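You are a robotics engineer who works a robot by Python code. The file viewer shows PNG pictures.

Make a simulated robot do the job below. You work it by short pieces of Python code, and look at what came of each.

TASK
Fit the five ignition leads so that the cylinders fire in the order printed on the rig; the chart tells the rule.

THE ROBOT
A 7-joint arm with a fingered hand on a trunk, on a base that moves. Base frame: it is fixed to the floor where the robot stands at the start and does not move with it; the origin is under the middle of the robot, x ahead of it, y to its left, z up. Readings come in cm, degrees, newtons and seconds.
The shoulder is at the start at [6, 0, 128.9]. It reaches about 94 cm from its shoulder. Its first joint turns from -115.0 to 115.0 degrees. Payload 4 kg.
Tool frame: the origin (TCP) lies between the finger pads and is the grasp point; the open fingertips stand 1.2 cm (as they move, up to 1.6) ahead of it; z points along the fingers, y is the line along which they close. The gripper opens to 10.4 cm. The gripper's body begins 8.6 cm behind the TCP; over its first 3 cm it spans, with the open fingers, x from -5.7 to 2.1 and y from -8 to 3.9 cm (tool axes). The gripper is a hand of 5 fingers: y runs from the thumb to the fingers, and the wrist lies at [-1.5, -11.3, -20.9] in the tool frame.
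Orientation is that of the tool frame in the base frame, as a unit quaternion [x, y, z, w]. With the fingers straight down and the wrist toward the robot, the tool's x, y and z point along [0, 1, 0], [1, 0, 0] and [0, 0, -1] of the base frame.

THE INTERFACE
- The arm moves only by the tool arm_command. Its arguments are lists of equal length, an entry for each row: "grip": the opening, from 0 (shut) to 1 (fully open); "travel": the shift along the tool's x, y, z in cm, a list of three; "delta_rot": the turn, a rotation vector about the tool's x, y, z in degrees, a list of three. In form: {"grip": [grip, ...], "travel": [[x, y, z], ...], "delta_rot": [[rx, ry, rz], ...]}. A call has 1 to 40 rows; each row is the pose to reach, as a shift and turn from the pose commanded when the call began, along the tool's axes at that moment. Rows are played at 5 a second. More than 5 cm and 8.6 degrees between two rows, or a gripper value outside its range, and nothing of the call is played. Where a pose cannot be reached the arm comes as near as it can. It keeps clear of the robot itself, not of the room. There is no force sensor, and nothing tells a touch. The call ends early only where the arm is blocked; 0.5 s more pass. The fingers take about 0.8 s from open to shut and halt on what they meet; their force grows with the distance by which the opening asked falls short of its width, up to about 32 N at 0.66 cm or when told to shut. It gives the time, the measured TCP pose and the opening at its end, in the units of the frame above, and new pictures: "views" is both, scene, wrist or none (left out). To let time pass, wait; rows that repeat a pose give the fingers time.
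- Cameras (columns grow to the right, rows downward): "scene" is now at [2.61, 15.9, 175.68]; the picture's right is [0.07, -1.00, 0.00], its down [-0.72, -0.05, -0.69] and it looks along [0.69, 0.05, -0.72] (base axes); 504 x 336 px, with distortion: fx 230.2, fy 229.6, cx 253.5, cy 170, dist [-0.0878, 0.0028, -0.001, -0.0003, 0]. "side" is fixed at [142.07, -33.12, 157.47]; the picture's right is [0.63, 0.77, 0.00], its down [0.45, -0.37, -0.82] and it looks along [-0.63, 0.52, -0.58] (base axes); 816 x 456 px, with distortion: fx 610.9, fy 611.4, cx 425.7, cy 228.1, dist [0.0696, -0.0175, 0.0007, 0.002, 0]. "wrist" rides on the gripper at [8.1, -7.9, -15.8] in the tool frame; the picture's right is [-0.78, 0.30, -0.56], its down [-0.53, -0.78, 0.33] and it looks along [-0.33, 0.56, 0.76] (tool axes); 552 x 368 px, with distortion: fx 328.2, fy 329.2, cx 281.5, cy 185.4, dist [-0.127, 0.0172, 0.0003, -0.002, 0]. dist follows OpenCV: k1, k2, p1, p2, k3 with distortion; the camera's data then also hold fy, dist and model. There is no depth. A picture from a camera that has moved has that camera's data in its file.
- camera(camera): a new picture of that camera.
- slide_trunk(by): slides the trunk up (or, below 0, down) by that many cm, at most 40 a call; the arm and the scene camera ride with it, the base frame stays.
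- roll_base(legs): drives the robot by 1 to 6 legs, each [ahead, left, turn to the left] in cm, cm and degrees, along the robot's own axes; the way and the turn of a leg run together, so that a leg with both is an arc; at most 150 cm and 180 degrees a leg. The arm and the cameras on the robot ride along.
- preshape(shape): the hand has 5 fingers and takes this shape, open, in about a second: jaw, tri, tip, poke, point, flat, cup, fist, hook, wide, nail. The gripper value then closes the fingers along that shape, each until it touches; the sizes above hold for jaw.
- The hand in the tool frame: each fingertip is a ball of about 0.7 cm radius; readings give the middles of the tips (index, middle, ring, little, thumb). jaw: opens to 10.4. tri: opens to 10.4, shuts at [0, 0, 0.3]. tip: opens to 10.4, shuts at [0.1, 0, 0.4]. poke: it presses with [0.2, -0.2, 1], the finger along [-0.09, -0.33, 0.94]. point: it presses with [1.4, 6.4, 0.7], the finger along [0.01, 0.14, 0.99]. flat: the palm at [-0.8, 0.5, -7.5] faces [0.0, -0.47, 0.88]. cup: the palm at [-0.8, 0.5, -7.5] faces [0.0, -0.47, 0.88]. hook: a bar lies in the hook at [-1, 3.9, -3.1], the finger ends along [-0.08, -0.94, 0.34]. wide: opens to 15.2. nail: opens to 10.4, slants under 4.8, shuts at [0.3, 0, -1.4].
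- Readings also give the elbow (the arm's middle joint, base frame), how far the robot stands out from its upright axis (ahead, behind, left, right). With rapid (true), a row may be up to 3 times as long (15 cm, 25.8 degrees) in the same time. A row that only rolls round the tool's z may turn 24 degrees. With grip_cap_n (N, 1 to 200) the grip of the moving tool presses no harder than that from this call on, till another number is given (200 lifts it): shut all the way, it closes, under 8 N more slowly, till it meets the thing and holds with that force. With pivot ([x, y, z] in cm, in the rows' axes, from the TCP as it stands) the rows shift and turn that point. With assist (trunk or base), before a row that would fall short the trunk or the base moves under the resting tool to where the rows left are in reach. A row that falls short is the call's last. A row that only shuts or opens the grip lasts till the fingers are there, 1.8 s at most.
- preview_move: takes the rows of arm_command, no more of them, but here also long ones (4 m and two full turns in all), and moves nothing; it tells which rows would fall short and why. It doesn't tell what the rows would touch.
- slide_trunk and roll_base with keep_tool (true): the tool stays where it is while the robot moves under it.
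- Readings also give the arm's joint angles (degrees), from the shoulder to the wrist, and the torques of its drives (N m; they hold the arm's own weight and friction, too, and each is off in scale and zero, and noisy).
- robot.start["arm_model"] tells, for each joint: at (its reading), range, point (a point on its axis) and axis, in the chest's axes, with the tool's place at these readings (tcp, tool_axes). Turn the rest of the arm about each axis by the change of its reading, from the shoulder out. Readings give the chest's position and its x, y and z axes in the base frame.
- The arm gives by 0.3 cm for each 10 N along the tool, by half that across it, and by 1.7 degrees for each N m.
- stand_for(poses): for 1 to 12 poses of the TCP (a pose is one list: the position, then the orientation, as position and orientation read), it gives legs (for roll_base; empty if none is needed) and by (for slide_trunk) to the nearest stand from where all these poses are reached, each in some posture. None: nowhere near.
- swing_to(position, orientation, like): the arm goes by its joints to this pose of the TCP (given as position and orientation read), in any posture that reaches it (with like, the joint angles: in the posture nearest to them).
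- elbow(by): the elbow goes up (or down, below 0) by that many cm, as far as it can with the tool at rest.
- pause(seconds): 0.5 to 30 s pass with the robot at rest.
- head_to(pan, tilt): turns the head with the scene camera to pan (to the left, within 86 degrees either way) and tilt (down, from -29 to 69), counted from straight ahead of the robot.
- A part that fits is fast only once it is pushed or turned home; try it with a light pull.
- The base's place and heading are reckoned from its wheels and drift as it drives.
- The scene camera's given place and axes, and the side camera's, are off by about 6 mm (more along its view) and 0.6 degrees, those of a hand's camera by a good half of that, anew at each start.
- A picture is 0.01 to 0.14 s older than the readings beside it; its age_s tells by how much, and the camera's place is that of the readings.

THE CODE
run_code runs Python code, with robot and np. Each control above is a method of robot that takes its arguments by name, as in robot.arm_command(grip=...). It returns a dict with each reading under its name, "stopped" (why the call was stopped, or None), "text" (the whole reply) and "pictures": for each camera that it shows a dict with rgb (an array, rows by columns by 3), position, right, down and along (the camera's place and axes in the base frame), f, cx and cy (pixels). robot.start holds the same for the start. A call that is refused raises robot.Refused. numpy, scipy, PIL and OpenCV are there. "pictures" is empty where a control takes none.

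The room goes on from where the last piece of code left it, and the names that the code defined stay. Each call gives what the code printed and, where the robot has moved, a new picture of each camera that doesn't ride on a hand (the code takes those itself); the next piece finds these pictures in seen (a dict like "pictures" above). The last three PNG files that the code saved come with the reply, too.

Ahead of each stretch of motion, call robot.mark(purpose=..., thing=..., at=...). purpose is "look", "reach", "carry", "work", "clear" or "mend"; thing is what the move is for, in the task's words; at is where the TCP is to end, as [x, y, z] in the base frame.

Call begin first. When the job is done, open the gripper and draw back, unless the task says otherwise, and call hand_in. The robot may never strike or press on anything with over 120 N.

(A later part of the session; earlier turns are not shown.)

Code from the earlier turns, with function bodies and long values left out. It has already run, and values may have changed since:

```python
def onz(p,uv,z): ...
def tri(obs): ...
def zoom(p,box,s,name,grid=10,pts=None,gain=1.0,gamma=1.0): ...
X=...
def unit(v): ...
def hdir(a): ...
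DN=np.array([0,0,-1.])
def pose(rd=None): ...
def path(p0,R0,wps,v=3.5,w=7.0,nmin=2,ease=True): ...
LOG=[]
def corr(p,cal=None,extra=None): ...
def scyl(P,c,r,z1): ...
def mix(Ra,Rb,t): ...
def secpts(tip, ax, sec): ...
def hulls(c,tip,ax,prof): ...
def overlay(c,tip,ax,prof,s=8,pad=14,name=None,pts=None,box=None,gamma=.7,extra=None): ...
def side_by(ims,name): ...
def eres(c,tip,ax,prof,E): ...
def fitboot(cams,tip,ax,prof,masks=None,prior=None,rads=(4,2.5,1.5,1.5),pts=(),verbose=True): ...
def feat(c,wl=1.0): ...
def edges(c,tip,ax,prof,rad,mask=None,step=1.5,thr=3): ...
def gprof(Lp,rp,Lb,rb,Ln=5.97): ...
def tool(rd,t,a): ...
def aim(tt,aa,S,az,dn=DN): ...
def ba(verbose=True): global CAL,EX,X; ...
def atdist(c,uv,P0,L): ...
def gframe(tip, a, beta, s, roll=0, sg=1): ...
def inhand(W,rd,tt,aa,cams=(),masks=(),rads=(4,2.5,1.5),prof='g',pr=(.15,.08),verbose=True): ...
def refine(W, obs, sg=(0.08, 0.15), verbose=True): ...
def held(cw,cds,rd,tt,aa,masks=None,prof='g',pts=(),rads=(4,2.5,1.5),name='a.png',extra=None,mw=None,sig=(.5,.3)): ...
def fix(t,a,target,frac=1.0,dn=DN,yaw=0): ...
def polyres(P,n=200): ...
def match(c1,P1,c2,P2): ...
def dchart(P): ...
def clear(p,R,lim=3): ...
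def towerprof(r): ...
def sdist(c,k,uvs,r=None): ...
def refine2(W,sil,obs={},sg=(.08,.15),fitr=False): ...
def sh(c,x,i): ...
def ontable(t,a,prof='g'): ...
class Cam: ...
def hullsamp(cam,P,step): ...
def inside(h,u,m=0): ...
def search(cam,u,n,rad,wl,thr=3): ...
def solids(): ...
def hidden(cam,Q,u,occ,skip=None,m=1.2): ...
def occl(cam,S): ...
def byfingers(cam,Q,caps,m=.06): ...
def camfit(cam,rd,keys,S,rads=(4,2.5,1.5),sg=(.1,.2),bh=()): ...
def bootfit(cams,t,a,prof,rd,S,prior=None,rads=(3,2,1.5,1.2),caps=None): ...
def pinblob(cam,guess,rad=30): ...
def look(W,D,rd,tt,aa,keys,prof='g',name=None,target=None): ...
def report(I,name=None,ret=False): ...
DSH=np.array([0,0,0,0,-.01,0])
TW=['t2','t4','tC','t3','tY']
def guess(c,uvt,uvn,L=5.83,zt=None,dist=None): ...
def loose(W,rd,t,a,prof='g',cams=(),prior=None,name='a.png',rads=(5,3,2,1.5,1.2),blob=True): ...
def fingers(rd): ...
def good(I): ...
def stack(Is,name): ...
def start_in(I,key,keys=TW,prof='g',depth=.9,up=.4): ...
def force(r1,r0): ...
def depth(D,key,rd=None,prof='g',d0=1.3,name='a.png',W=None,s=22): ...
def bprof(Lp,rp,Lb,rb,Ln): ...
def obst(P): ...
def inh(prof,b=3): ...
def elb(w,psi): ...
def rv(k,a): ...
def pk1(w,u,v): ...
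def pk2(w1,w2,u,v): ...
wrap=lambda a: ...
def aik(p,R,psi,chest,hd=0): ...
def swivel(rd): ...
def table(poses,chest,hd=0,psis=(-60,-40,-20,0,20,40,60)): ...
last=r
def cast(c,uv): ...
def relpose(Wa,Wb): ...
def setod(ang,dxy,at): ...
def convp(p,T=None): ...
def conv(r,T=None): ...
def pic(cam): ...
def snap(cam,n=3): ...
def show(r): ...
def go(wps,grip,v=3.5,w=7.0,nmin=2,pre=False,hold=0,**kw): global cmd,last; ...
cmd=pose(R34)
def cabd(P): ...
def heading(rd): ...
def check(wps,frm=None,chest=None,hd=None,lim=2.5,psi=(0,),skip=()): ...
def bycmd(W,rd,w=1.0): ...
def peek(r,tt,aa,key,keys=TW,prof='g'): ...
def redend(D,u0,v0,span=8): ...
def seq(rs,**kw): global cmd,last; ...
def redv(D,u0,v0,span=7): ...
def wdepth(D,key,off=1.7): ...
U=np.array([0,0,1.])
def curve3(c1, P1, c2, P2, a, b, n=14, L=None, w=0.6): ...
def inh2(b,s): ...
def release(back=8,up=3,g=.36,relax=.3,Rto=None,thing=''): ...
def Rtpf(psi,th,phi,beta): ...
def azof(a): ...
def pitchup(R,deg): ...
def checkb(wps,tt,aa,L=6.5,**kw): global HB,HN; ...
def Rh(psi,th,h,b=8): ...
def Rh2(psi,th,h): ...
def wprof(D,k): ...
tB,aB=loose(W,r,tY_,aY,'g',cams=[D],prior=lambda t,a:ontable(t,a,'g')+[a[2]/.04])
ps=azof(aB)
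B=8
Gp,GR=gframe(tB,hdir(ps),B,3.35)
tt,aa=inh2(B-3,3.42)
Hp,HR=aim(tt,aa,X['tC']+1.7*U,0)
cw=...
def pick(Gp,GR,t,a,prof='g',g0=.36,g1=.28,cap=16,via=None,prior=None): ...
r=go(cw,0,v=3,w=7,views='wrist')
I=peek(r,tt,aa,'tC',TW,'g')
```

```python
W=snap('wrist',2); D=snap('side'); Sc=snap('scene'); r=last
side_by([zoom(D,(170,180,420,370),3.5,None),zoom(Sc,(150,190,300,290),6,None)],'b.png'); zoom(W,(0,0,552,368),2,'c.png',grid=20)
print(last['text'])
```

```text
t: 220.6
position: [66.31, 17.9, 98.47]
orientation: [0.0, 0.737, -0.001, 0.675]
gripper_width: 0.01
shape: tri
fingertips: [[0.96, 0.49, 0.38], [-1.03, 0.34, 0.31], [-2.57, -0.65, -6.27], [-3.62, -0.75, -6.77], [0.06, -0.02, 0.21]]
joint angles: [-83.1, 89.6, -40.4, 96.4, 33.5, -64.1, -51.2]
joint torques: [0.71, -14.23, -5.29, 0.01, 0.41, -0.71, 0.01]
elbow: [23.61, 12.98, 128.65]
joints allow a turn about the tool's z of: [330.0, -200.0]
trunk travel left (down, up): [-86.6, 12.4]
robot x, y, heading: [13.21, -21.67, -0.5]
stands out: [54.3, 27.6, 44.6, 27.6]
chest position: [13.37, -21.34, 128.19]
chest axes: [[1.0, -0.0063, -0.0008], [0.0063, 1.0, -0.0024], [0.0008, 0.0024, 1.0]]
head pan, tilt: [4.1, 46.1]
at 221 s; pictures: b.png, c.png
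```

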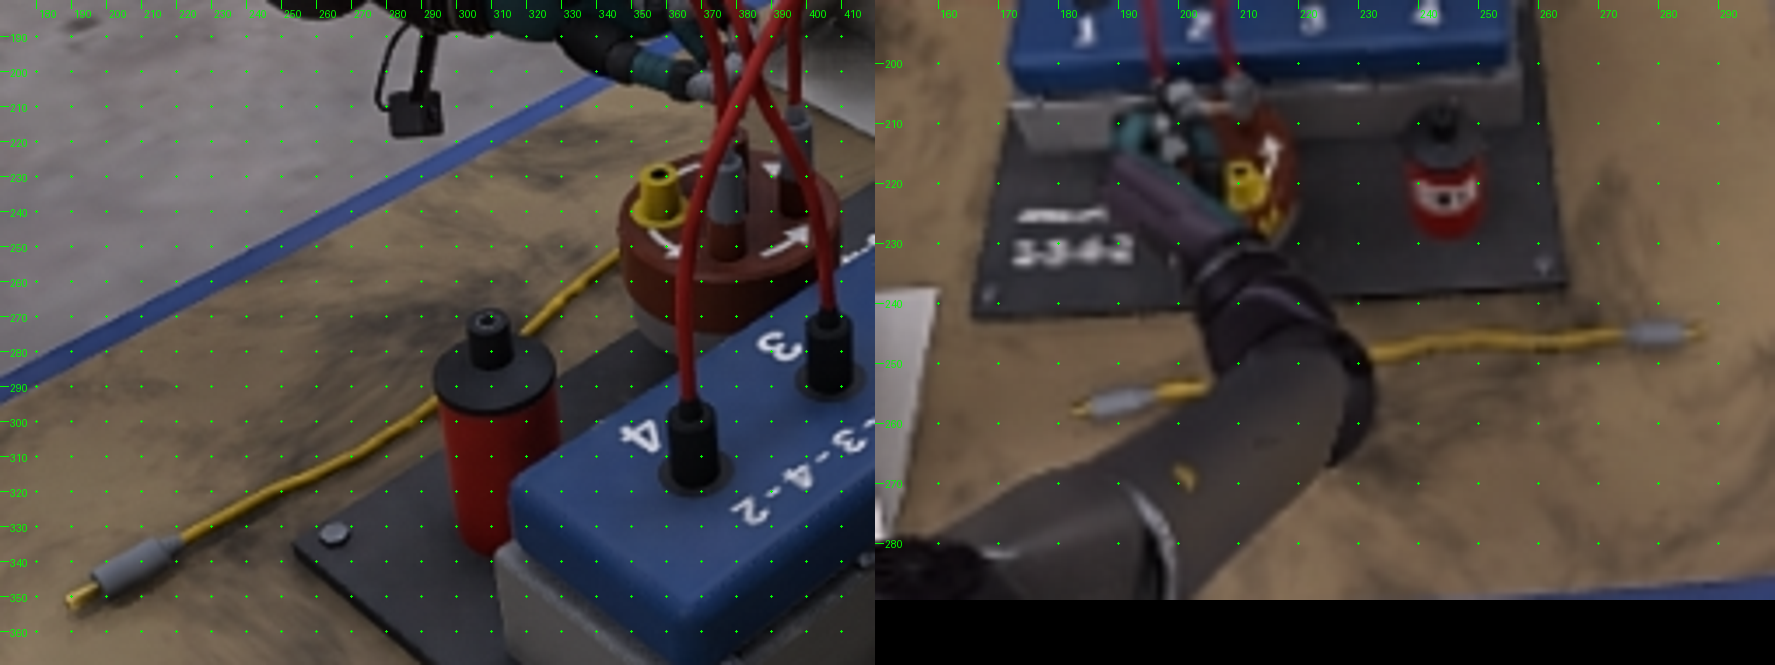

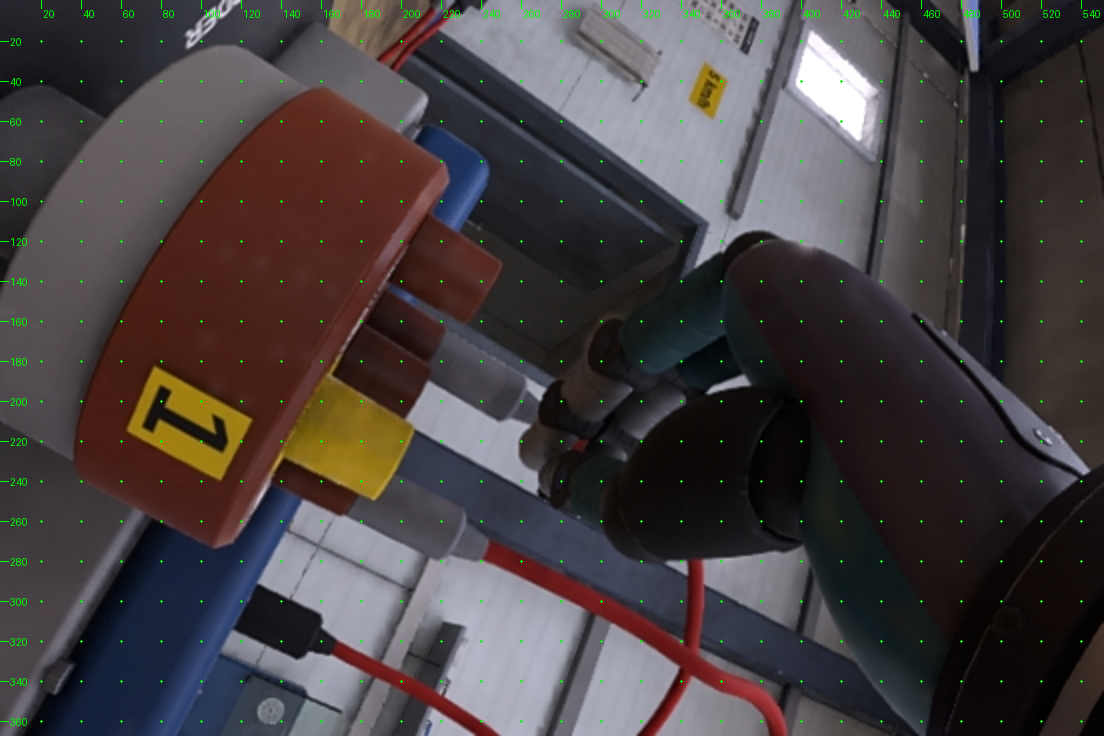

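```python
Bd=np.array([[69.3,16.1,97.8],[69.3,15.2,100.9],[68.9,13.,103.1],[68.,10.,103.8],[67.8,6.9,104.1],[67.2,3.9,103.],[66.8,1.1,101.5],[66.6,-1.7,99.8],[66.3,-4.,97.7],[65.1,-5.5,95.1],[64.2,-7.3,92.5],[63.5,-9.5,90.2],[62.5,-11.6,88.],[61.4,-13.5,85.7],[59.0,-18.87,80.5]])
u=unit(np.r_[(Bd[-1]-Bd[0])[:2]]); B2=np.c_[(Bd[:,:2]-Bd[0,:2])@u,Bd[:,2]]
from scipy.optimize import minimize
def rod2(w,Wb,x_tip,L=41.3,Lb=7.8,z0=97.8,th0=90,n=26,x0=None,zt=80.5):
    l=L/n
    def pts(a): 
        ls=np.r_[[l]*n,Lb]; return np.vstack([[0,z0],np.array([0,z0])+np.cumsum(ls[:,None]*np.c_[np.cos(a),np.sin(a)],0)])
    def E(a):
        P=pts(a); d=np.diff(np.r_[np.radians(th0),a]); k=np.r_[2,[1]*(n-1),2]/l
        return .5*(k*d*d).sum()+w*l*((P[:n,1]+P[1:n+1,1])/2).sum()+Wb*(P[n,1]*.6+P[n+1,1]*.4)+.5*.2*((P[-1,1]-zt)**2+(P[-1,0]-x_tip)**2)
    a=minimize(E,np.linspace(np.radians(th0),-.9,n+1) if x0 is None else x0,method='BFGS').x; P=pts(a)
    return P,(np.radians(th0)-a[0])*2/l,-.2*(P[-1]-[x_tip,zt]),a
for w in (0,1e-4,2e-4,4e-4,8e-4):
    P_,M,F_,a=rod2(w,w*25,B2[-1,0]); Q=polyres(P_,300); print(w,'rms',np.sqrt(np.mean(np.linalg.norm(B2[:,None]-Q[None],axis=2).min(1)**2)).round(2),'M/EI',M.round(3),'tip force/EI',F_.round(4),'end pitch',np.degrees(a[-1]).round(0),'top',P_[:,1].max().round(1))
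print(B2.round(1).tolist())
for r_ in LOG:
    if 94<r_['t']<102 or 170<r_['t']<183 or r_['t']>214: print(r_['t'],[r_['fingertips'][i] for i in (0,1,4)],r_['joint torques'][4:])
```

```text
0 rms 0.84 M/EI 0.193 tip force/EI [ 0.0063 -0.0083] end pitch -50.0 top 104.0
0.0001 rms 0.61 M/EI 0.186 tip force/EI [ 0.0039 -0.0029] end pitch -48.0 top 104.1
0.0002 rms 0.31 M/EI 0.177 tip force/EI [0.0012 0.0026] end pitch -45.0 top 104.1
0.0004 rms 1.81 M/EI 0.161 tip force/EI [-0.0054  0.0136] end pitch -28.0 top 104.0
0.0008 rms 6.75 M/EI 0.325 tip force/EI [0.0005 0.0207] end pitch 10.0 top 101.1
[[0.0, 97.8], [0.9, 100.9], [3.1, 103.1], [6.2, 103.8], [9.2, 104.1], [12.3, 103.0], [15.1, 101.5], [17.8, 99.8], [20.1, 97.7], [21.9, 95.1], [23.9, 92.5], [26.2, 90.2], [28.5, 88.0], [30.6, 85.7], [36.5, 80.5]]
94.7 [[0.84, 1.25, 0.45], [-0.79, 1.21, 0.41], [-0.03, -1.5, 0.32]] [0.07, -0.68, 0.01]
97.8 [[0.87, 1.15, 0.43], [-0.86, 1.24, 0.42], [0.09, -1.5, 0.26]] [0.65, -0.77, 0.01]
99.2 [[0.87, 1.15, 0.43], [-0.86, 1.24, 0.42], [0.09, -1.5, 0.26]] [0.59, -0.65, -0.02]
101.0 [[0.87, 1.15, 0.43], [-0.86, 1.24, 0.42], [-0.12, -1.45, 0.25]] [0.11, 0.16, 0.18]
170.7 [[0.87, 1.16, 0.29], [-0.87, 1.24, 0.37], [-0.03, -1.46, 0.16]] [-0.29, -0.4, -0.04]
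176.0 [[0.89, 1.28, 0.31], [-0.85, 1.17, 0.44], [-0.03, -1.46, 0.16]] [0.35, -0.76, 0.01]
179.9 [[0.89, 1.28, 0.31], [-0.86, 1.18, 0.26], [0.05, -1.39, 0.22]] [0.5, -0.88, -0.02]
182.5 [[0.79, 1.25, 0.36], [-0.72, 1.19, 0.32], [-0.09, -1.41, 0.24]] [0.09, -0.18, 0.14]
214.8 [[0.75, 1.36, 0.41], [-0.94, 1.39, 0.38], [-0.05, -1.3, 0.24]] [-0.07, -0.29, -0.03]
220.6 [[0.96, 0.49, 0.38], [-1.03, 0.34, 0.31], [0.06, -0.02, 0.21]] [0.41, -0.71, 0.01]
at 221 s; pictures: none, as the robot has not moved
```

```python
cS=corr(Sc); cD=corr(D,None,DSH)
t0=onz(cS,np.array([182.3,257.8]),81.07); n0=onz(cS,np.array([195.5,255.]),81.07); print(t0,n0,azof(t0-n0),np.linalg.norm(t0-n0))
tR=onz(cD,np.array([189,352.]),81.07); nR=onz(cD,np.array([221,334.]),81.07); print(tR,nR,azof(tR-nR))
aY=unit(t0-n0); Gp,GR=gframe(t0,aY,2,3.2); p,R=cmd
rw=[(p+[-5,0,1],mix(R,GR,.08)),(np.array([55,22,94.]),mix(R,GR,.65)),(Gp+4.5*U,GR)]
check(rw+[(Gp,GR)],psi=(-20,0,20))
robot.mark(purpose='mend',thing="pick up the yellow lead's left boot again",at=Gp.round(1).tolist())
r=go(rw,[0,.2,.36,.36,.36],views='wrist'); W=bycmd(r['pictures']['wrist'],r,.5)
tB,aB=loose(W,r,t0,aY,'g',prior=lambda t,a:ontable(t,a,'g')+[a[2]/.04],rads=(8,6,4,3,2,1.5,1.2))
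```

```text
[51.81983998 26.67935258 81.07      ] [53.49710497 21.42103533 81.07      ] 107.69131593331151 5.519340371451185
[ 60.88647456 -17.30478773  81.07      ] [ 60.31600067 -11.4483946   81.07      ] -84.43634554577723
19 rows, margin 39 {'table': (-0.0, 'mtip', 18), 't4': (1.9, 'mtip', 0)}
t 224.8 pos [52.74, 23.5, 85.81] w 3.82  q [-64, 72, -6, 87, 68, -20, -25] elbow [34.0, 8.0, 139.0] tips [[0.94, 2.46, 0.42], [-0.93, 2.63, 0.38], [-0.13, -2.79, 0.2]] err [-0.06 -0.12 -0.03] [0.2 0.1 0.1]
boot [51.67 26.87 81.09] [-0.294  0.955 -0.032] [(105, 0.99)] table 0.06 | in tool [3.35 0.01 4.86] [0.997 0.011 0.071] at x=0 [ 0.   -0.03  4.62] s 3.36
at 225 s; pictures: scene, side, a.png
```

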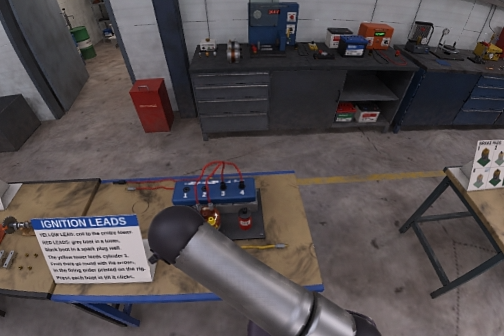

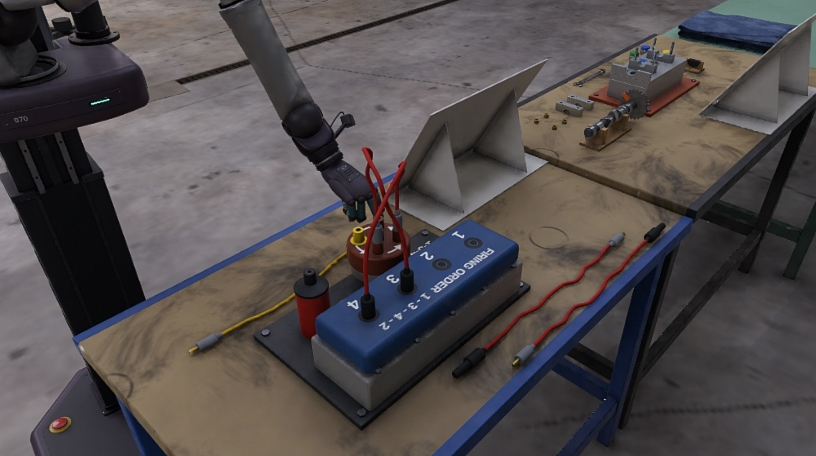

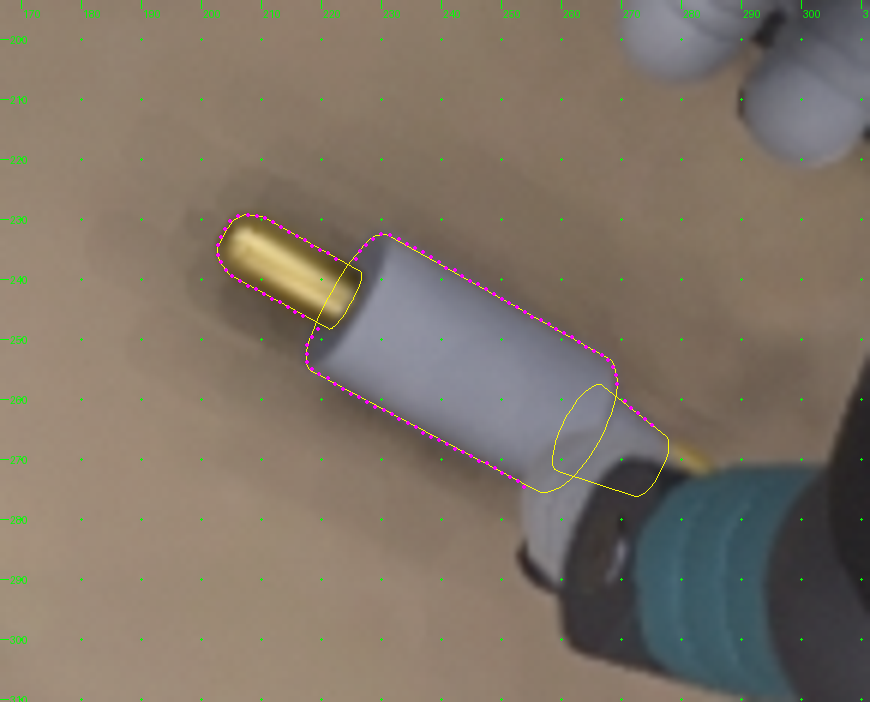

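```python
ps=azof(aB); tB[2]=81.07; B=2
Gp,GR=gframe(tB,hdir(ps),B,3.1); tt,aa=inh2(B,3.22); Hp,HR=aim(tt,aa,X['tC']+1.7*U,-7)
cw1=[(Gp+[0,0,3],Rtpf(ps,-4,8,B)),(Gp+[.7,-.3,8],Rtpf(ps-2,-8,36,B)),(Gp+[2,-1,12.5],Rtpf(ps-5,2,63,B)),(np.array([57,21.5,97.5]),Rtpf(96,35,84,B))]
cw2=[(np.array([61,19.5,100.]),Rtpf(89,64,90,B)),(Hp+[-1.8,0.1,1.1],Rtpf(84,86,90,B)),(Hp,HR)]
checkb(cw1+cw2,tt,aa,L=4.5,frm=(Gp,GR),psi=(-20,0,20)); go([(Gp,GR)]+cw1+cw2,.3,pre=True,w=8)
r,W,(t_,a_)=pick(Gp,GR,tB,aB,prior=lambda t,a:[ontable(t,a,'g')[0]*.3,a[2]/.1]); Wg=W
```

```text
26 rows, margin 14 {'table': (0.7, 'body1', 0), 't3': (1.3, 'ttip', 25), 't4': (0.6, 'mtip', 25), 'tC': (1.7, 'stem0', 25), 'cabA': (1.2, 'itip', 25), 'cabB': (2.0, 'ttip', 25)}
24 rows: every row is in reach
fingertips at the last pose, as now bent (base frame): [[66.9, 20.4, 97.5], [67.0, 20.5, 99.3], [60.7, 18.0, 101.1], [60.1, 18.0, 102.2], [66.1, 15.3, 98.5]]
t 227.8 pos [52.46, 23.91, 81.26] w 1.46  q [-65, 79, -6, 82, 66, -20, -21] elbow [34.0, 10.0, 135.0] tips [[0.81, 1.17, 0.36], [-0.93, 1.25, 0.3], [0.08, -1.43, 0.15]] err [-0.12  0.01 -0.08] [0.1 0.2 0.2]
boot [51.64 26.76 81.2 ] [-0.283  0.959  0.004] [(84, 0.85)] table 0.11 | in tool [2.96 0.07 0.17] [0.999 0.015 0.034] at x=0 [0.   0.02 0.07] s 2.97
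at 228 s; pictures: scene, side, a.png
```

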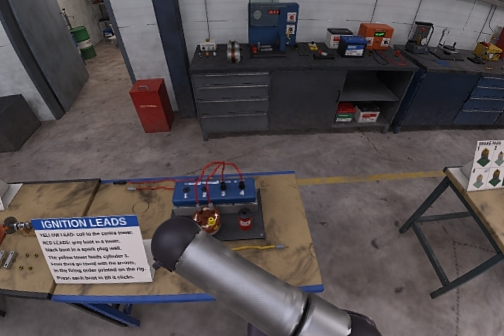

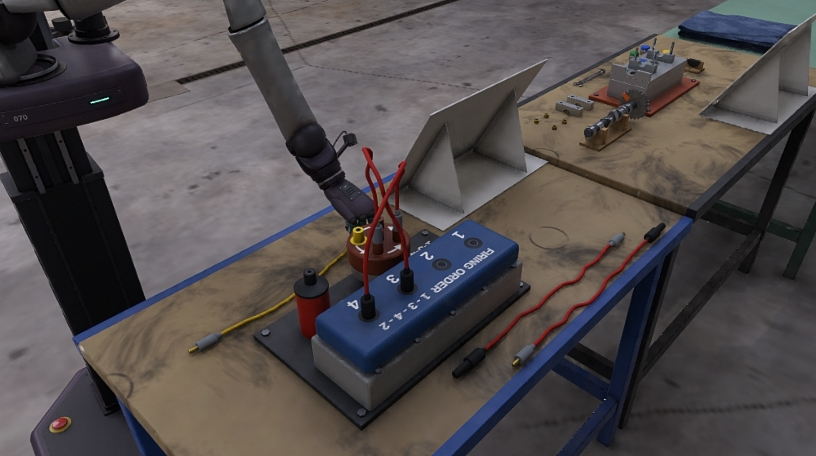

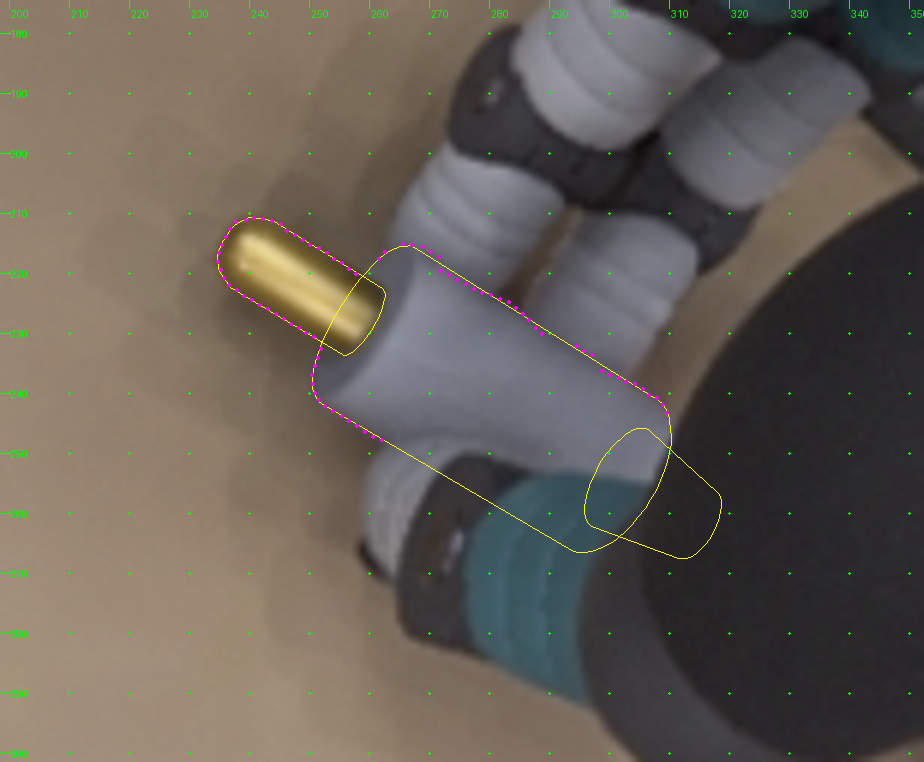

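```python
robot.mark(purpose='carry',thing="yellow lead's left boot into the centre tower",at=(Hp-2.6*U).round(1).tolist())
tt,aa=inh2(B,2.95)
r=go(cw1,0,v=3,w=7,views='wrist'); W=bycmd(r['pictures']['wrist'],r,.5); D=pic('side'); p,R=pose(r)
t_,a_=loose(W,r,p+R@tt,R@aa,'g',cams=[D],rads=(6,4,3,2,1.5,1.2))
side_by([zoom(w_,(200,160,350,290),5,None,gamma=.7) for w_ in (Wg,W)],'b.png')
```

```text
t 231.9 pos [56.98, 21.52, 97.34] w 1.37  q [-84, 98, -22, 82, 63, -95, -28] elbow [23.0, 13.0, 124.0] tips [[0.81, 1.17, 0.36], [-0.79, 1.09, 0.34], [0.08, -1.43, 0.15]] err [-0.02  0.02 -0.16] [-0.1 -0.1  0. ]
boot [56.77 24.08 95.95] [-0.103  0.872 -0.478] [(82, 0.94), (24, 0.75)] table 15.52 | in tool [2.9  0.34 0.12] [0.994 0.113 0.011] at x=0 [0.   0.01 0.09] s 2.91
at 232 s; pictures: scene, side, a.png, b.png
```

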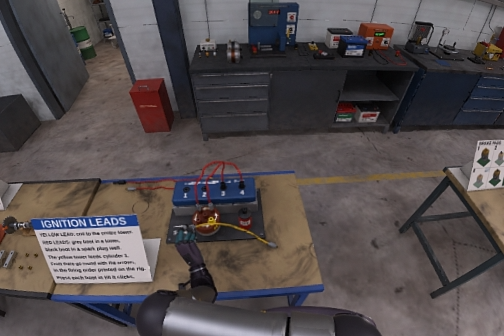

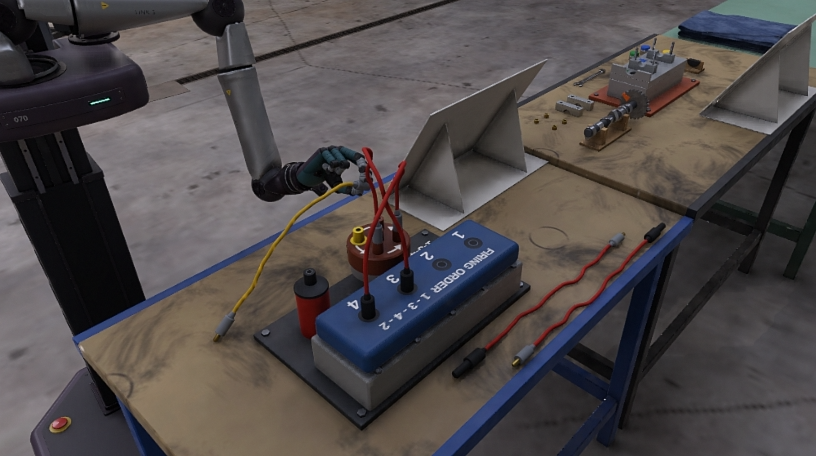

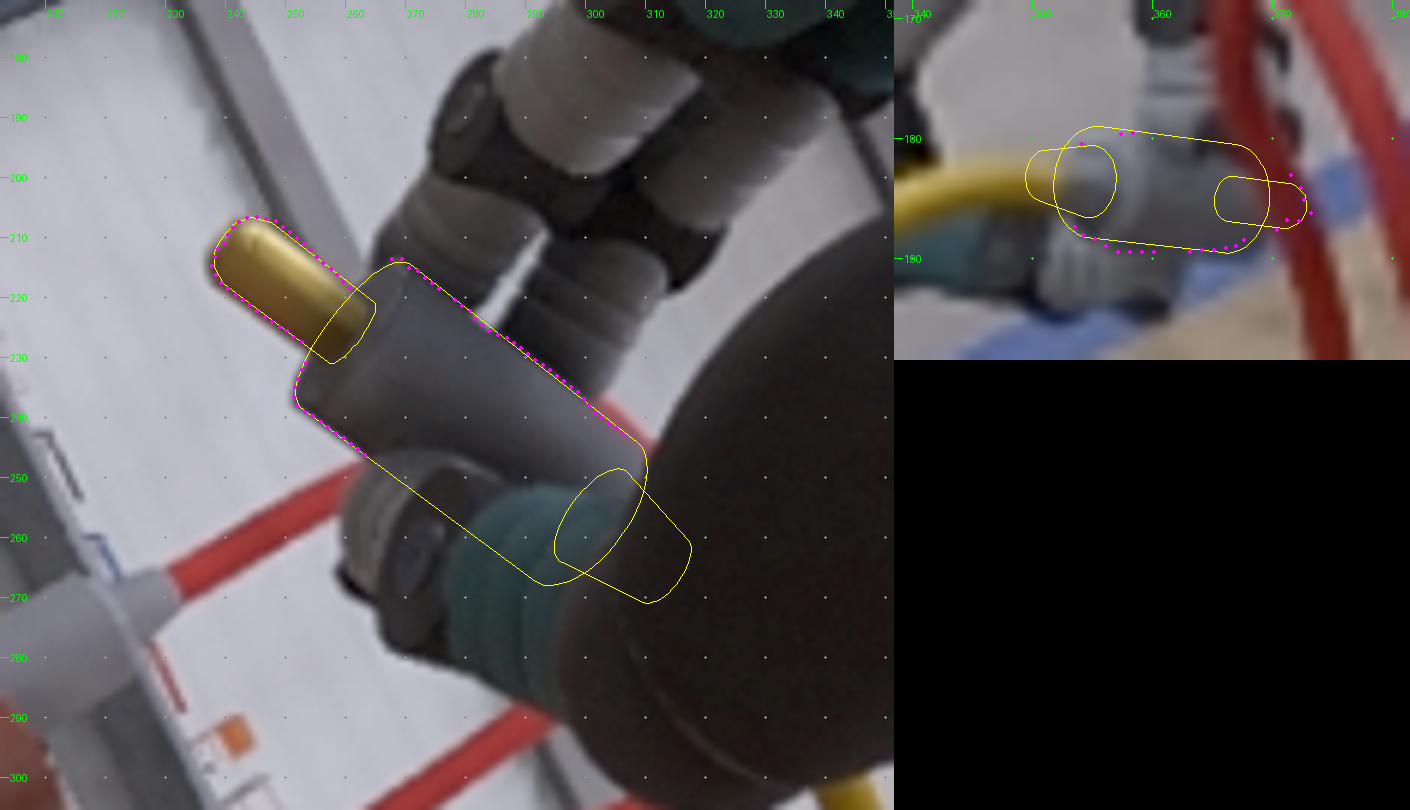

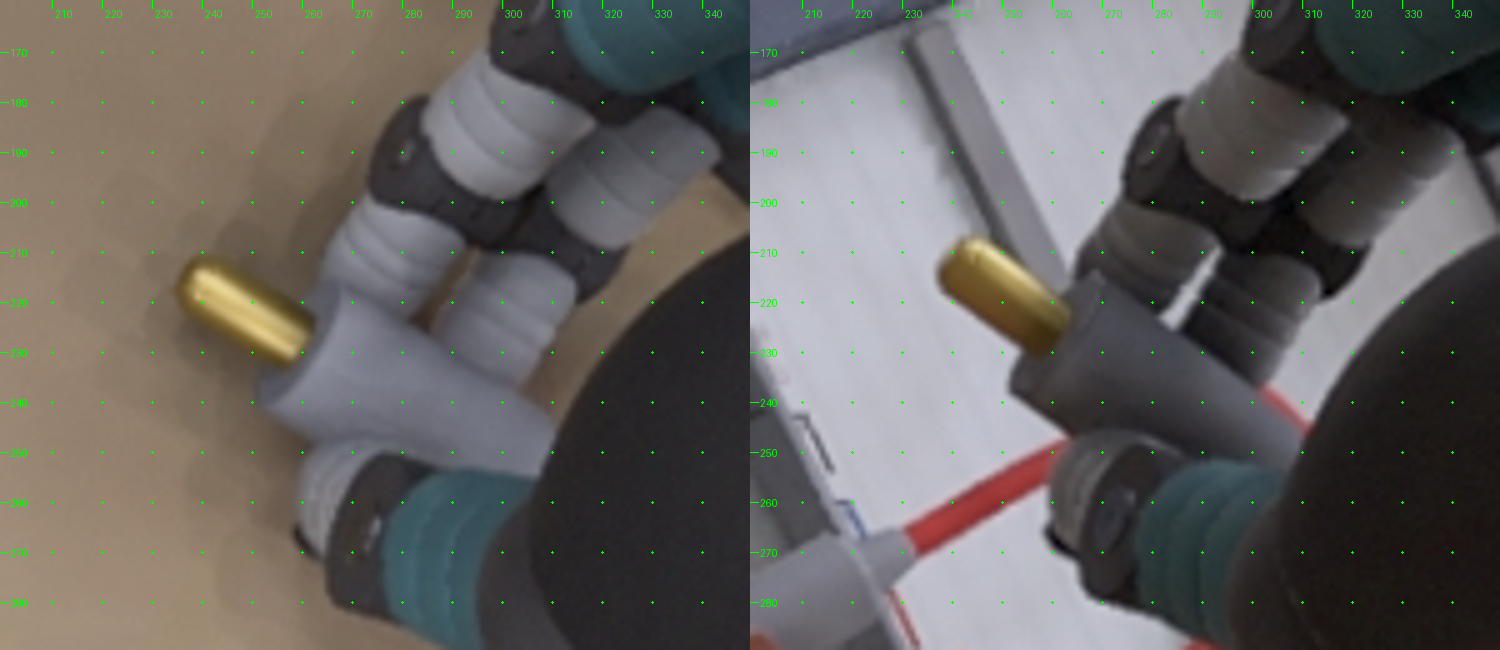

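```python
D=snap('side',2); Sc=snap('scene',2)
side_by([zoom(D,(195,160,385,355),4.5,None),zoom(Sc,(165,195,295,275),7,None)],'a.png')
```

```text
at 235 s; pictures: a.png
```

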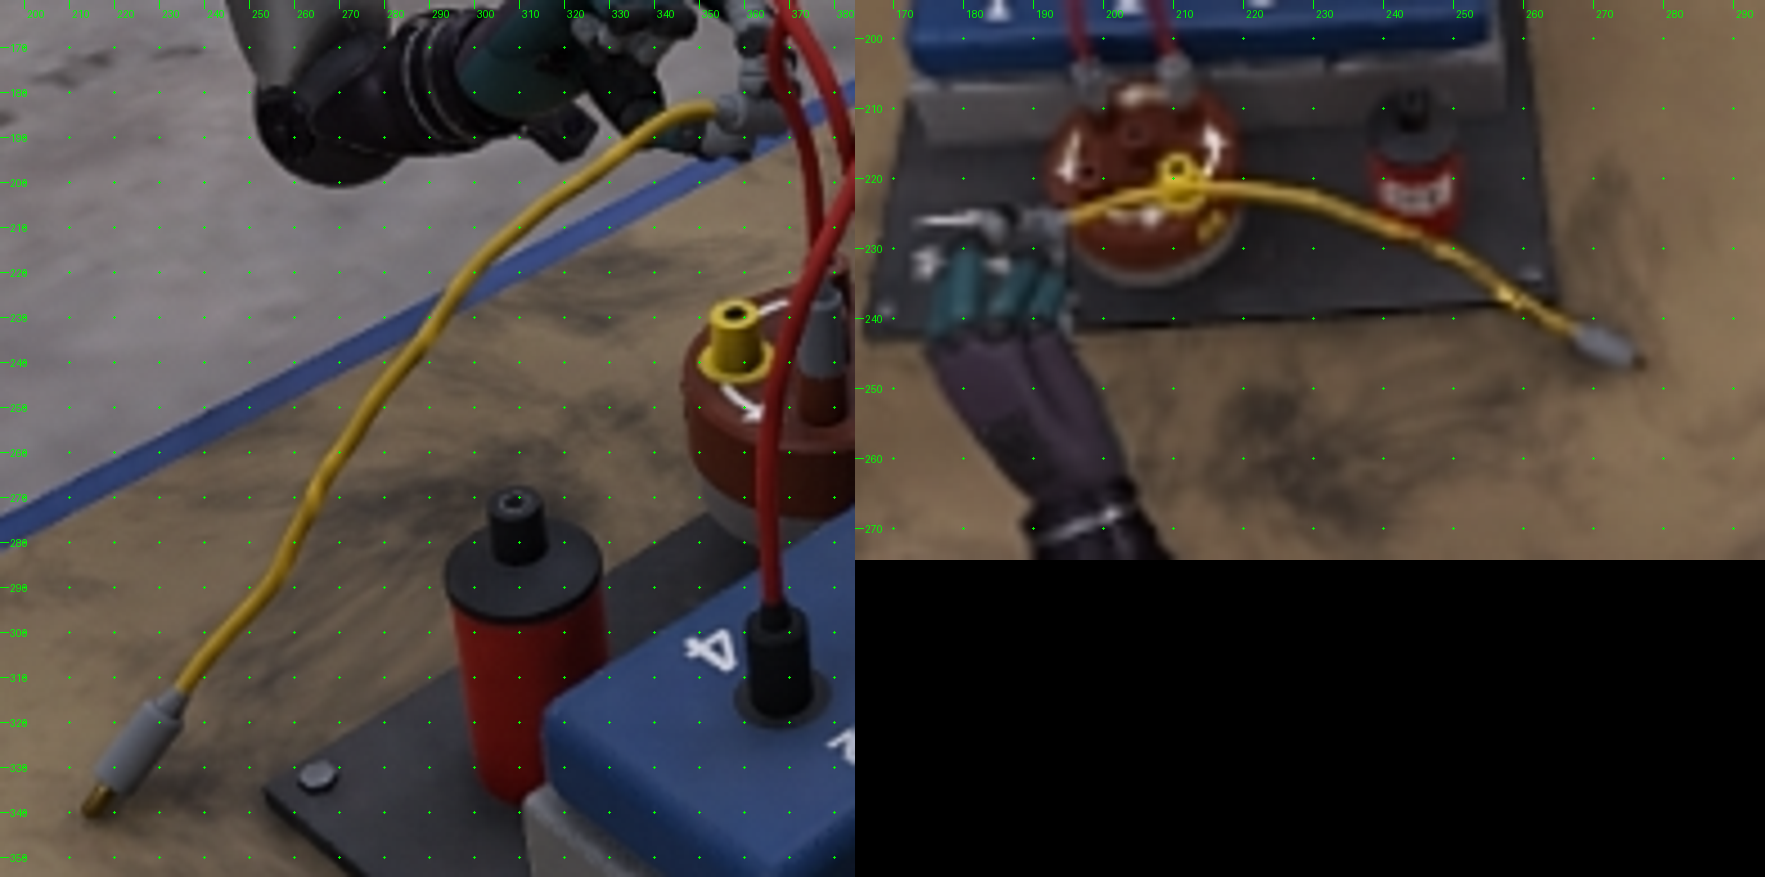

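```python
cS=corr(Sc); cD=corr(D,None,DSH)
tR,e=tri([(cD,np.array([214,340.])),(cS,np.array([277,246.5]))]); nR,e2=tri([(cD,np.array([234.5,313.])),(cS,np.array([267,242.]))]); print(tR.round(2),e,nR.round(2),e2)
CY=curve3(cD,[(352,184),(345,185),(335,191),(320,202),(303,216),(290,232),(275,254),(263,272),(255,289),(245,300),(234.5,313)],cS,[(195,225.5),(202,223),(210,221.5),(220,221.3),(230,223),(240,226.5),(250,231),(258,237),(267,242)],t_-5.83*a_,nR,n=12); print(CY.round(1))
Yd=np.vstack([CY,tR]); u=unit((Yd[-1]-Yd[0])[:2]); Y2=np.c_[(Yd[:,:2]-Yd[0,:2])@u,Yd[:,2]]
def rod3(w,Wb,L=33,Lb=5.83,z0=97.8,th0=90,n=22,x_tip=None,zt=80.4,a0=None):
    l=L/n
    def pts(a): 
        ls=np.r_[[l]*n,Lb]; return np.vstack([[0,z0],np.array([0,z0])+np.cumsum(ls[:,None]*np.c_[np.cos(a),np.sin(a)],0)])
    def E(a):
        P=pts(a); d=np.diff(np.r_[np.radians(th0),a]); k=np.r_[2,[1]*(n-1),2]/l
        return .5*(k*d*d).sum()+w*l*((P[:n,1]+P[1:n+1,1])/2).sum()+Wb*(P[n,1]*.55+P[n+1,1]*.45)+.1*min(P[-1,1]-zt,0)**2+(0 if x_tip is None else .1*(P[-1,0]-x_tip)**2)
    a=minimize(E,np.linspace(np.radians(th0),-.9,n+1),method='BFGS').x; P=pts(a)
    return P,(np.radians(th0)-a[0])*2/l,-.2*min(P[-1,1]-zt,0),a
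for w,k in ((1e-4,15),(1.5e-4,15),(2e-4,10),(2e-4,15),(2e-4,25),(3e-4,15)):
    P_,M,N,a=rod3(w,w*k,z0=Yd[0,2],th0=28.5); Q=polyres(P_,300); print(w,k,'rms',np.sqrt(np.mean(np.linalg.norm(Y2[:,None]-Q[None],axis=2).min(1)**2)).round(2),'M',M.round(3),'N',round(N,4),'tip',P_[-1].round(1),'obs',Y2[-1].round(1),end=' | ')
    for z0,th0 in ((102.4,60),(101,88),(97.8,88)):
        P_,M,N,a=rod3(w,w*k,z0=z0,th0=th0); print('M',M.round(3),'N',round(N,4),P_[-1].round(1),end=' ; ')
    print()
```

```text
[ 60.15 -12.71  80.35] [array([ 0.4, -0.1]), array([0.2, 0. ])] [60.19 -8.25 84.05] [array([ 0.5, -0.2]), array([0.2, 0.1])]
len 33.7 res 0.05
[[57.4 19.  98.7]
 [58.6 16.3 99.7]
 [59.4 13.4 99.6]
 [60.  10.4 99.1]
 [60.3  7.5 98.3]
 [60.5  4.9 96.7]
 [60.7  2.5 94.8]
 [60.8  0.2 92.8]
 [60.7 -1.9 90.6]
 [60.7 -3.7 88.1]
 [60.3 -5.9 86. ]
 [60.2 -8.3 84. ]]
0.0001 15 rms 1.76 M 0.095 N -0.0 tip [32.6 82.6] obs [31.8 80.3] | M 0.097 N -0.0 [ 35.4 101.2] ; M 0.071 N -0.0 [ 29.6 121.4] ; M 0.071 N -0.0 [ 29.6 118.2] ; 
0.00015 15 rms 0.44 M 0.111 N 0.0009 tip [31.3 80.4] obs [31.8 80.3] | M 0.135 N -0.0 [31.2 89.8] ; M 0.127 N -0.0 [ 32.1 100.4] ; M 0.127 N -0.0 [32.1 97.2] ; 
0.0002 10 rms 0.33 M 0.118 N 0.0012 tip [31.6 80.4] obs [31.8 80.3] | M 0.149 N -0.0 [30.1 87.8] ; M 0.14 N -0.0 [31.6 97.4] ; M 0.14 N -0.0 [31.6 94.2] ; 
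0.0002 15 rms 0.3 M 0.119 N 0.0021 tip [31.6 80.4] obs [31.8 80.3] | M 0.165 N -0.0 [27.  84.1] ; M 0.162 N -0.0 [28.7 91. ] ; M 0.162 N -0.0 [28.7 87.8] ; 
0.0002 25 rms 0.29 M 0.121 N 0.0039 tip [31.7 80.4] obs [31.8 80.3] | M 0.188 N 0.0002 [23.1 80.4] ; M 0.192 N -0.0 [24.1 84.7] ; M 0.192 N -0.0 [24.1 81.5] ; 
0.0003 15 rms 0.61 M 0.136 N 0.0044 tip [32.1 80.4] obs [31.8 80.3] | M 0.197 N 0.0012 [23.8 80.4] ; M 0.212 N -0.0 [22.8 82.7] ; M 0.207 N 0.0004 [23.8 80.4] ;
at 235 s; pictures: none, as the robot has not moved
```

```python
p,R=pose(r); tt=np.array([2.9,.36,.27]); aa=unit([.992,.125,.01])
def lean(az,deg): return unit(hdir(az)*np.sin(np.radians(deg))+DN*np.cos(np.radians(deg)))
Hp,HR=aim(tt,aa,X['tC']+1.5*U,-5,dn=lean(85,21))
cw2=[(np.array([61.5,19,98.8]),mix(cmd[1],HR,.6)),(Hp+[-1.3,0,.5],mix(cmd[1],HR,.95)),(Hp,HR)]
checkb(cw2,tt,aa,L=4.5,psi=(-20,0,20))
r=go(cw2,0,v=2,w=5,views='wrist'); I=peek(r,tt,aa,'tC',TW,'g'); report(I,'a.png'); print(good(I)); Sc=pic('scene')
side_by([zoom(I['D'],(195,140,425,355),4,None),zoom(Sc,(165,175,295,275),7,None)],'b.png')
```

```text
9 rows, margin 14 {'t2': (2.4, 'stem0', 6), 't3': (1.1, 'body1', 8), 't4': (1.3, 'itip', 8), 'tC': (1.4, 'stem0', 8), 'cabA': (1.9, 'itip', 8), 'cabB': (1.7, 'body1', 8)}
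t 240.8 pos [66.05, 17.25, 97.86] w 1.44  q [-81, 95, -35, 89, 49, -74, -53] elbow [25.0, 13.0, 125.0] tips [[0.85, 1.16, 0.28], [-0.84, 1.09, 0.32], [0.01, -1.53, 0.22]] err [-0.05 -0.03  0.14] [-0.1  0.3 -0.2]
t 240.8 tip [-1.13 -0.06  1.43] ax [-0.305  0.345 -0.888] | wrist only [-1.1  -0.05  1.43] [-0.3   0.35 -0.89] q [(81, 0.93), (16, 0.94)] 
   in tool [ 3.07  0.19 -0.78] pitch -18.9 yaw 5.4 s 3.26 off [-0.01  0.09  0.01] cam (array([ 0.05,  0.  , -0.01,  0.07, -0.04, -0.11]), 112, np.float64(0.26)) dt 0.36
True
at 242 s; pictures: scene, side, a.png, b.png
```

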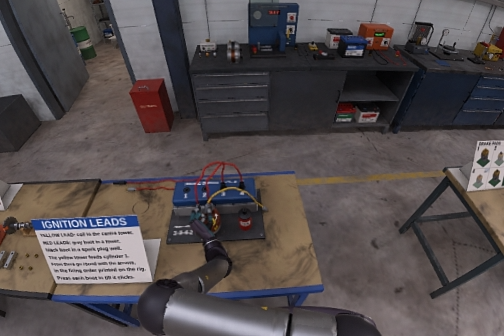

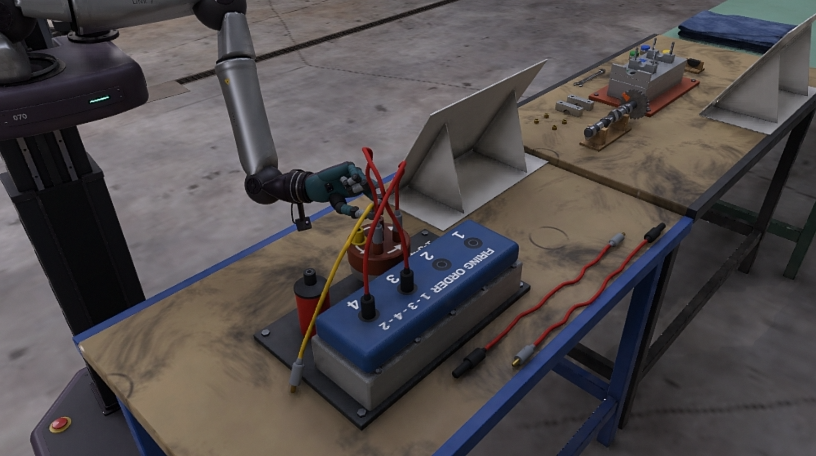

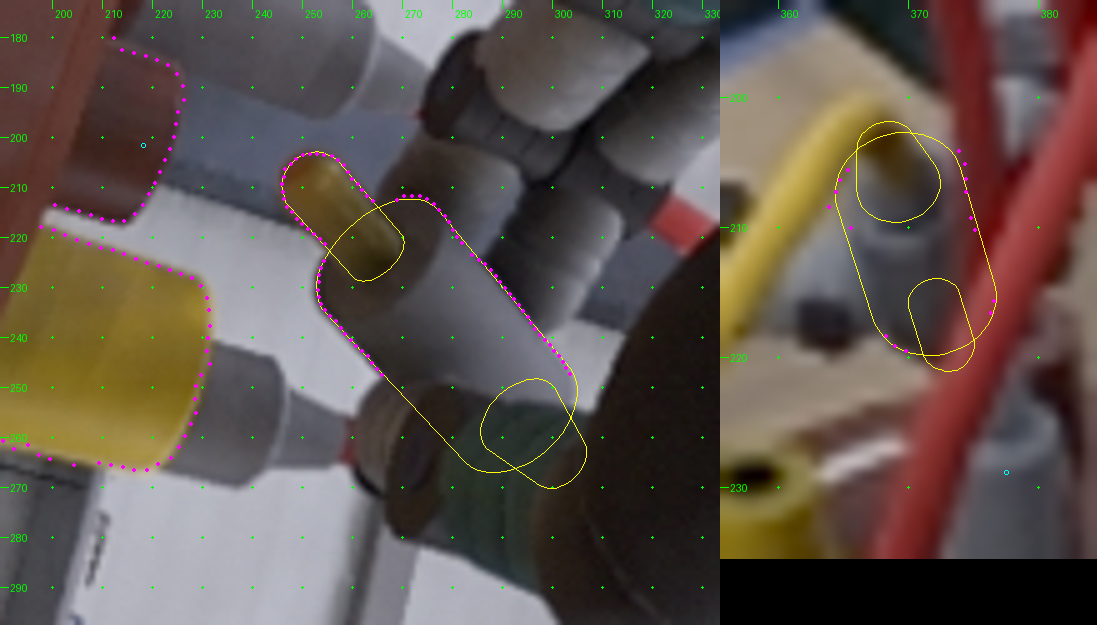

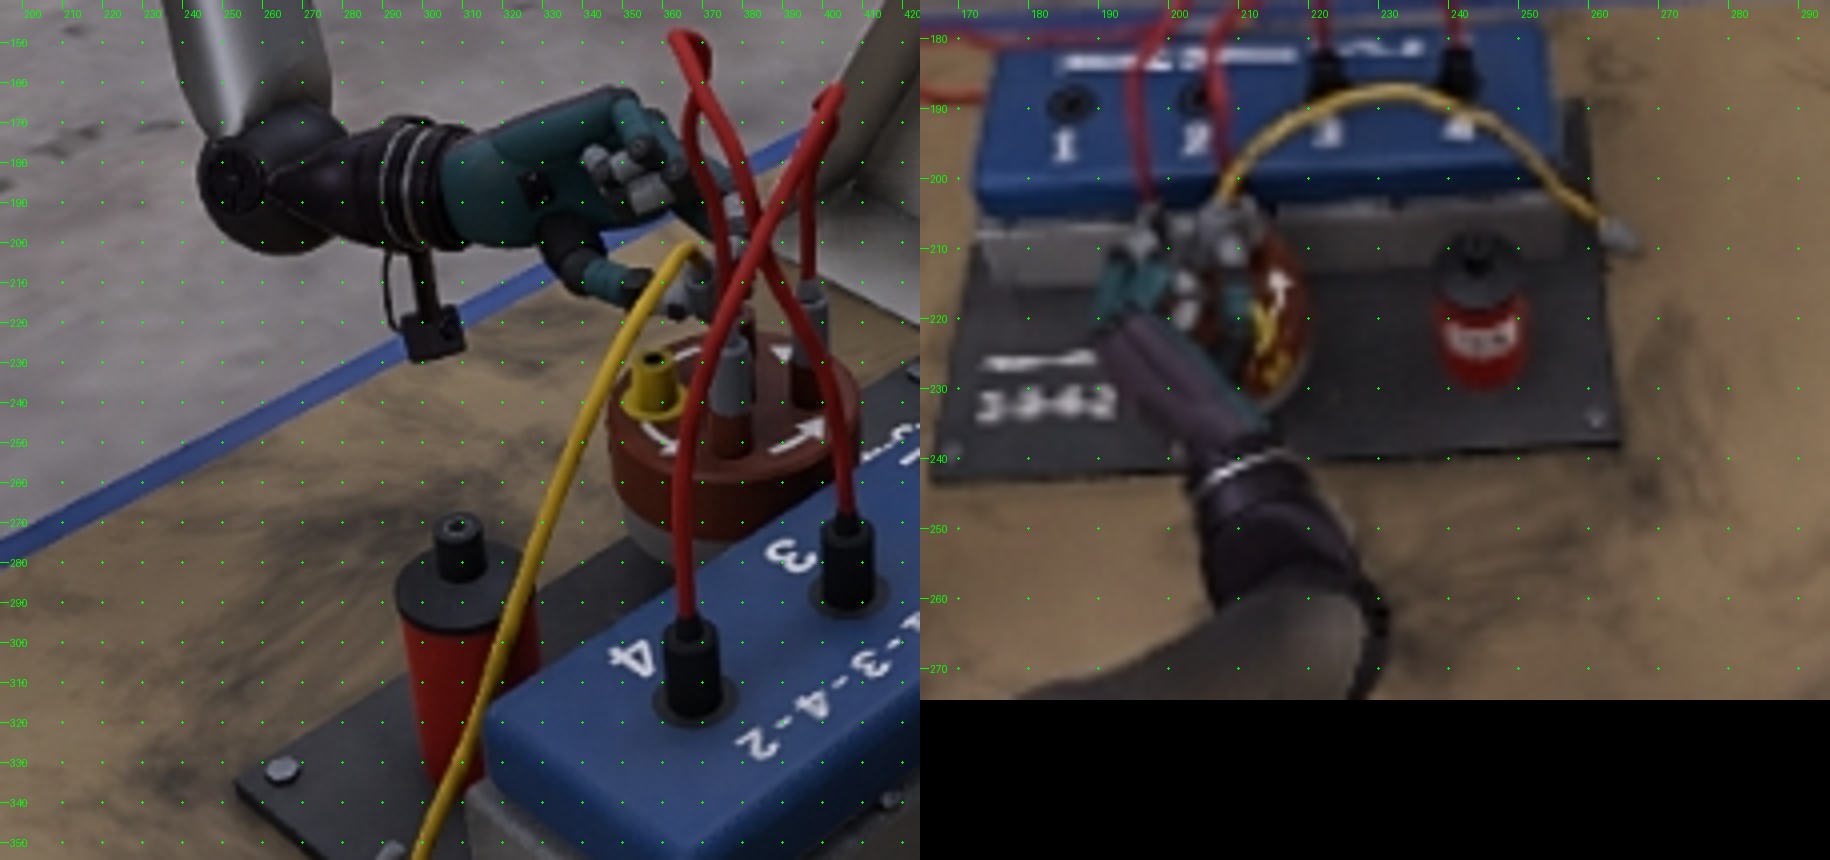

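```python
W=pic('wrist'); r2=dict(r); r2['pictures']={'wrist':W}; I2=peek(r2,I['tt'],I['aa'],'tC',TW,'g'); report(I2,'a.png'); Sc=pic('scene'); D=I2['D']
side_by([zoom(D,(255,150,425,410),4,None),zoom(Sc,(185,170,285,250),10,None)],'b.png')
```

```text
t 240.8 tip [-2.06  0.14  1.91] ax [-0.631  0.383 -0.674] | wrist only [-2.1   0.12  1.89] [-0.64  0.37 -0.67] q [(76, 0.91), (18, 0.67)] 
   in tool [ 2.61  0.37 -1.7 ] pitch -41.4 yaw 8.9 s 3.3 off [0.16 0.06 0.2 ] cam (array([ 0.06, -0.04, -0.01, -0.02, -0.05, -0.1 ]), 111, np.float64(0.26)) dt 0.32
at 246 s; pictures: a.png, b.png
```

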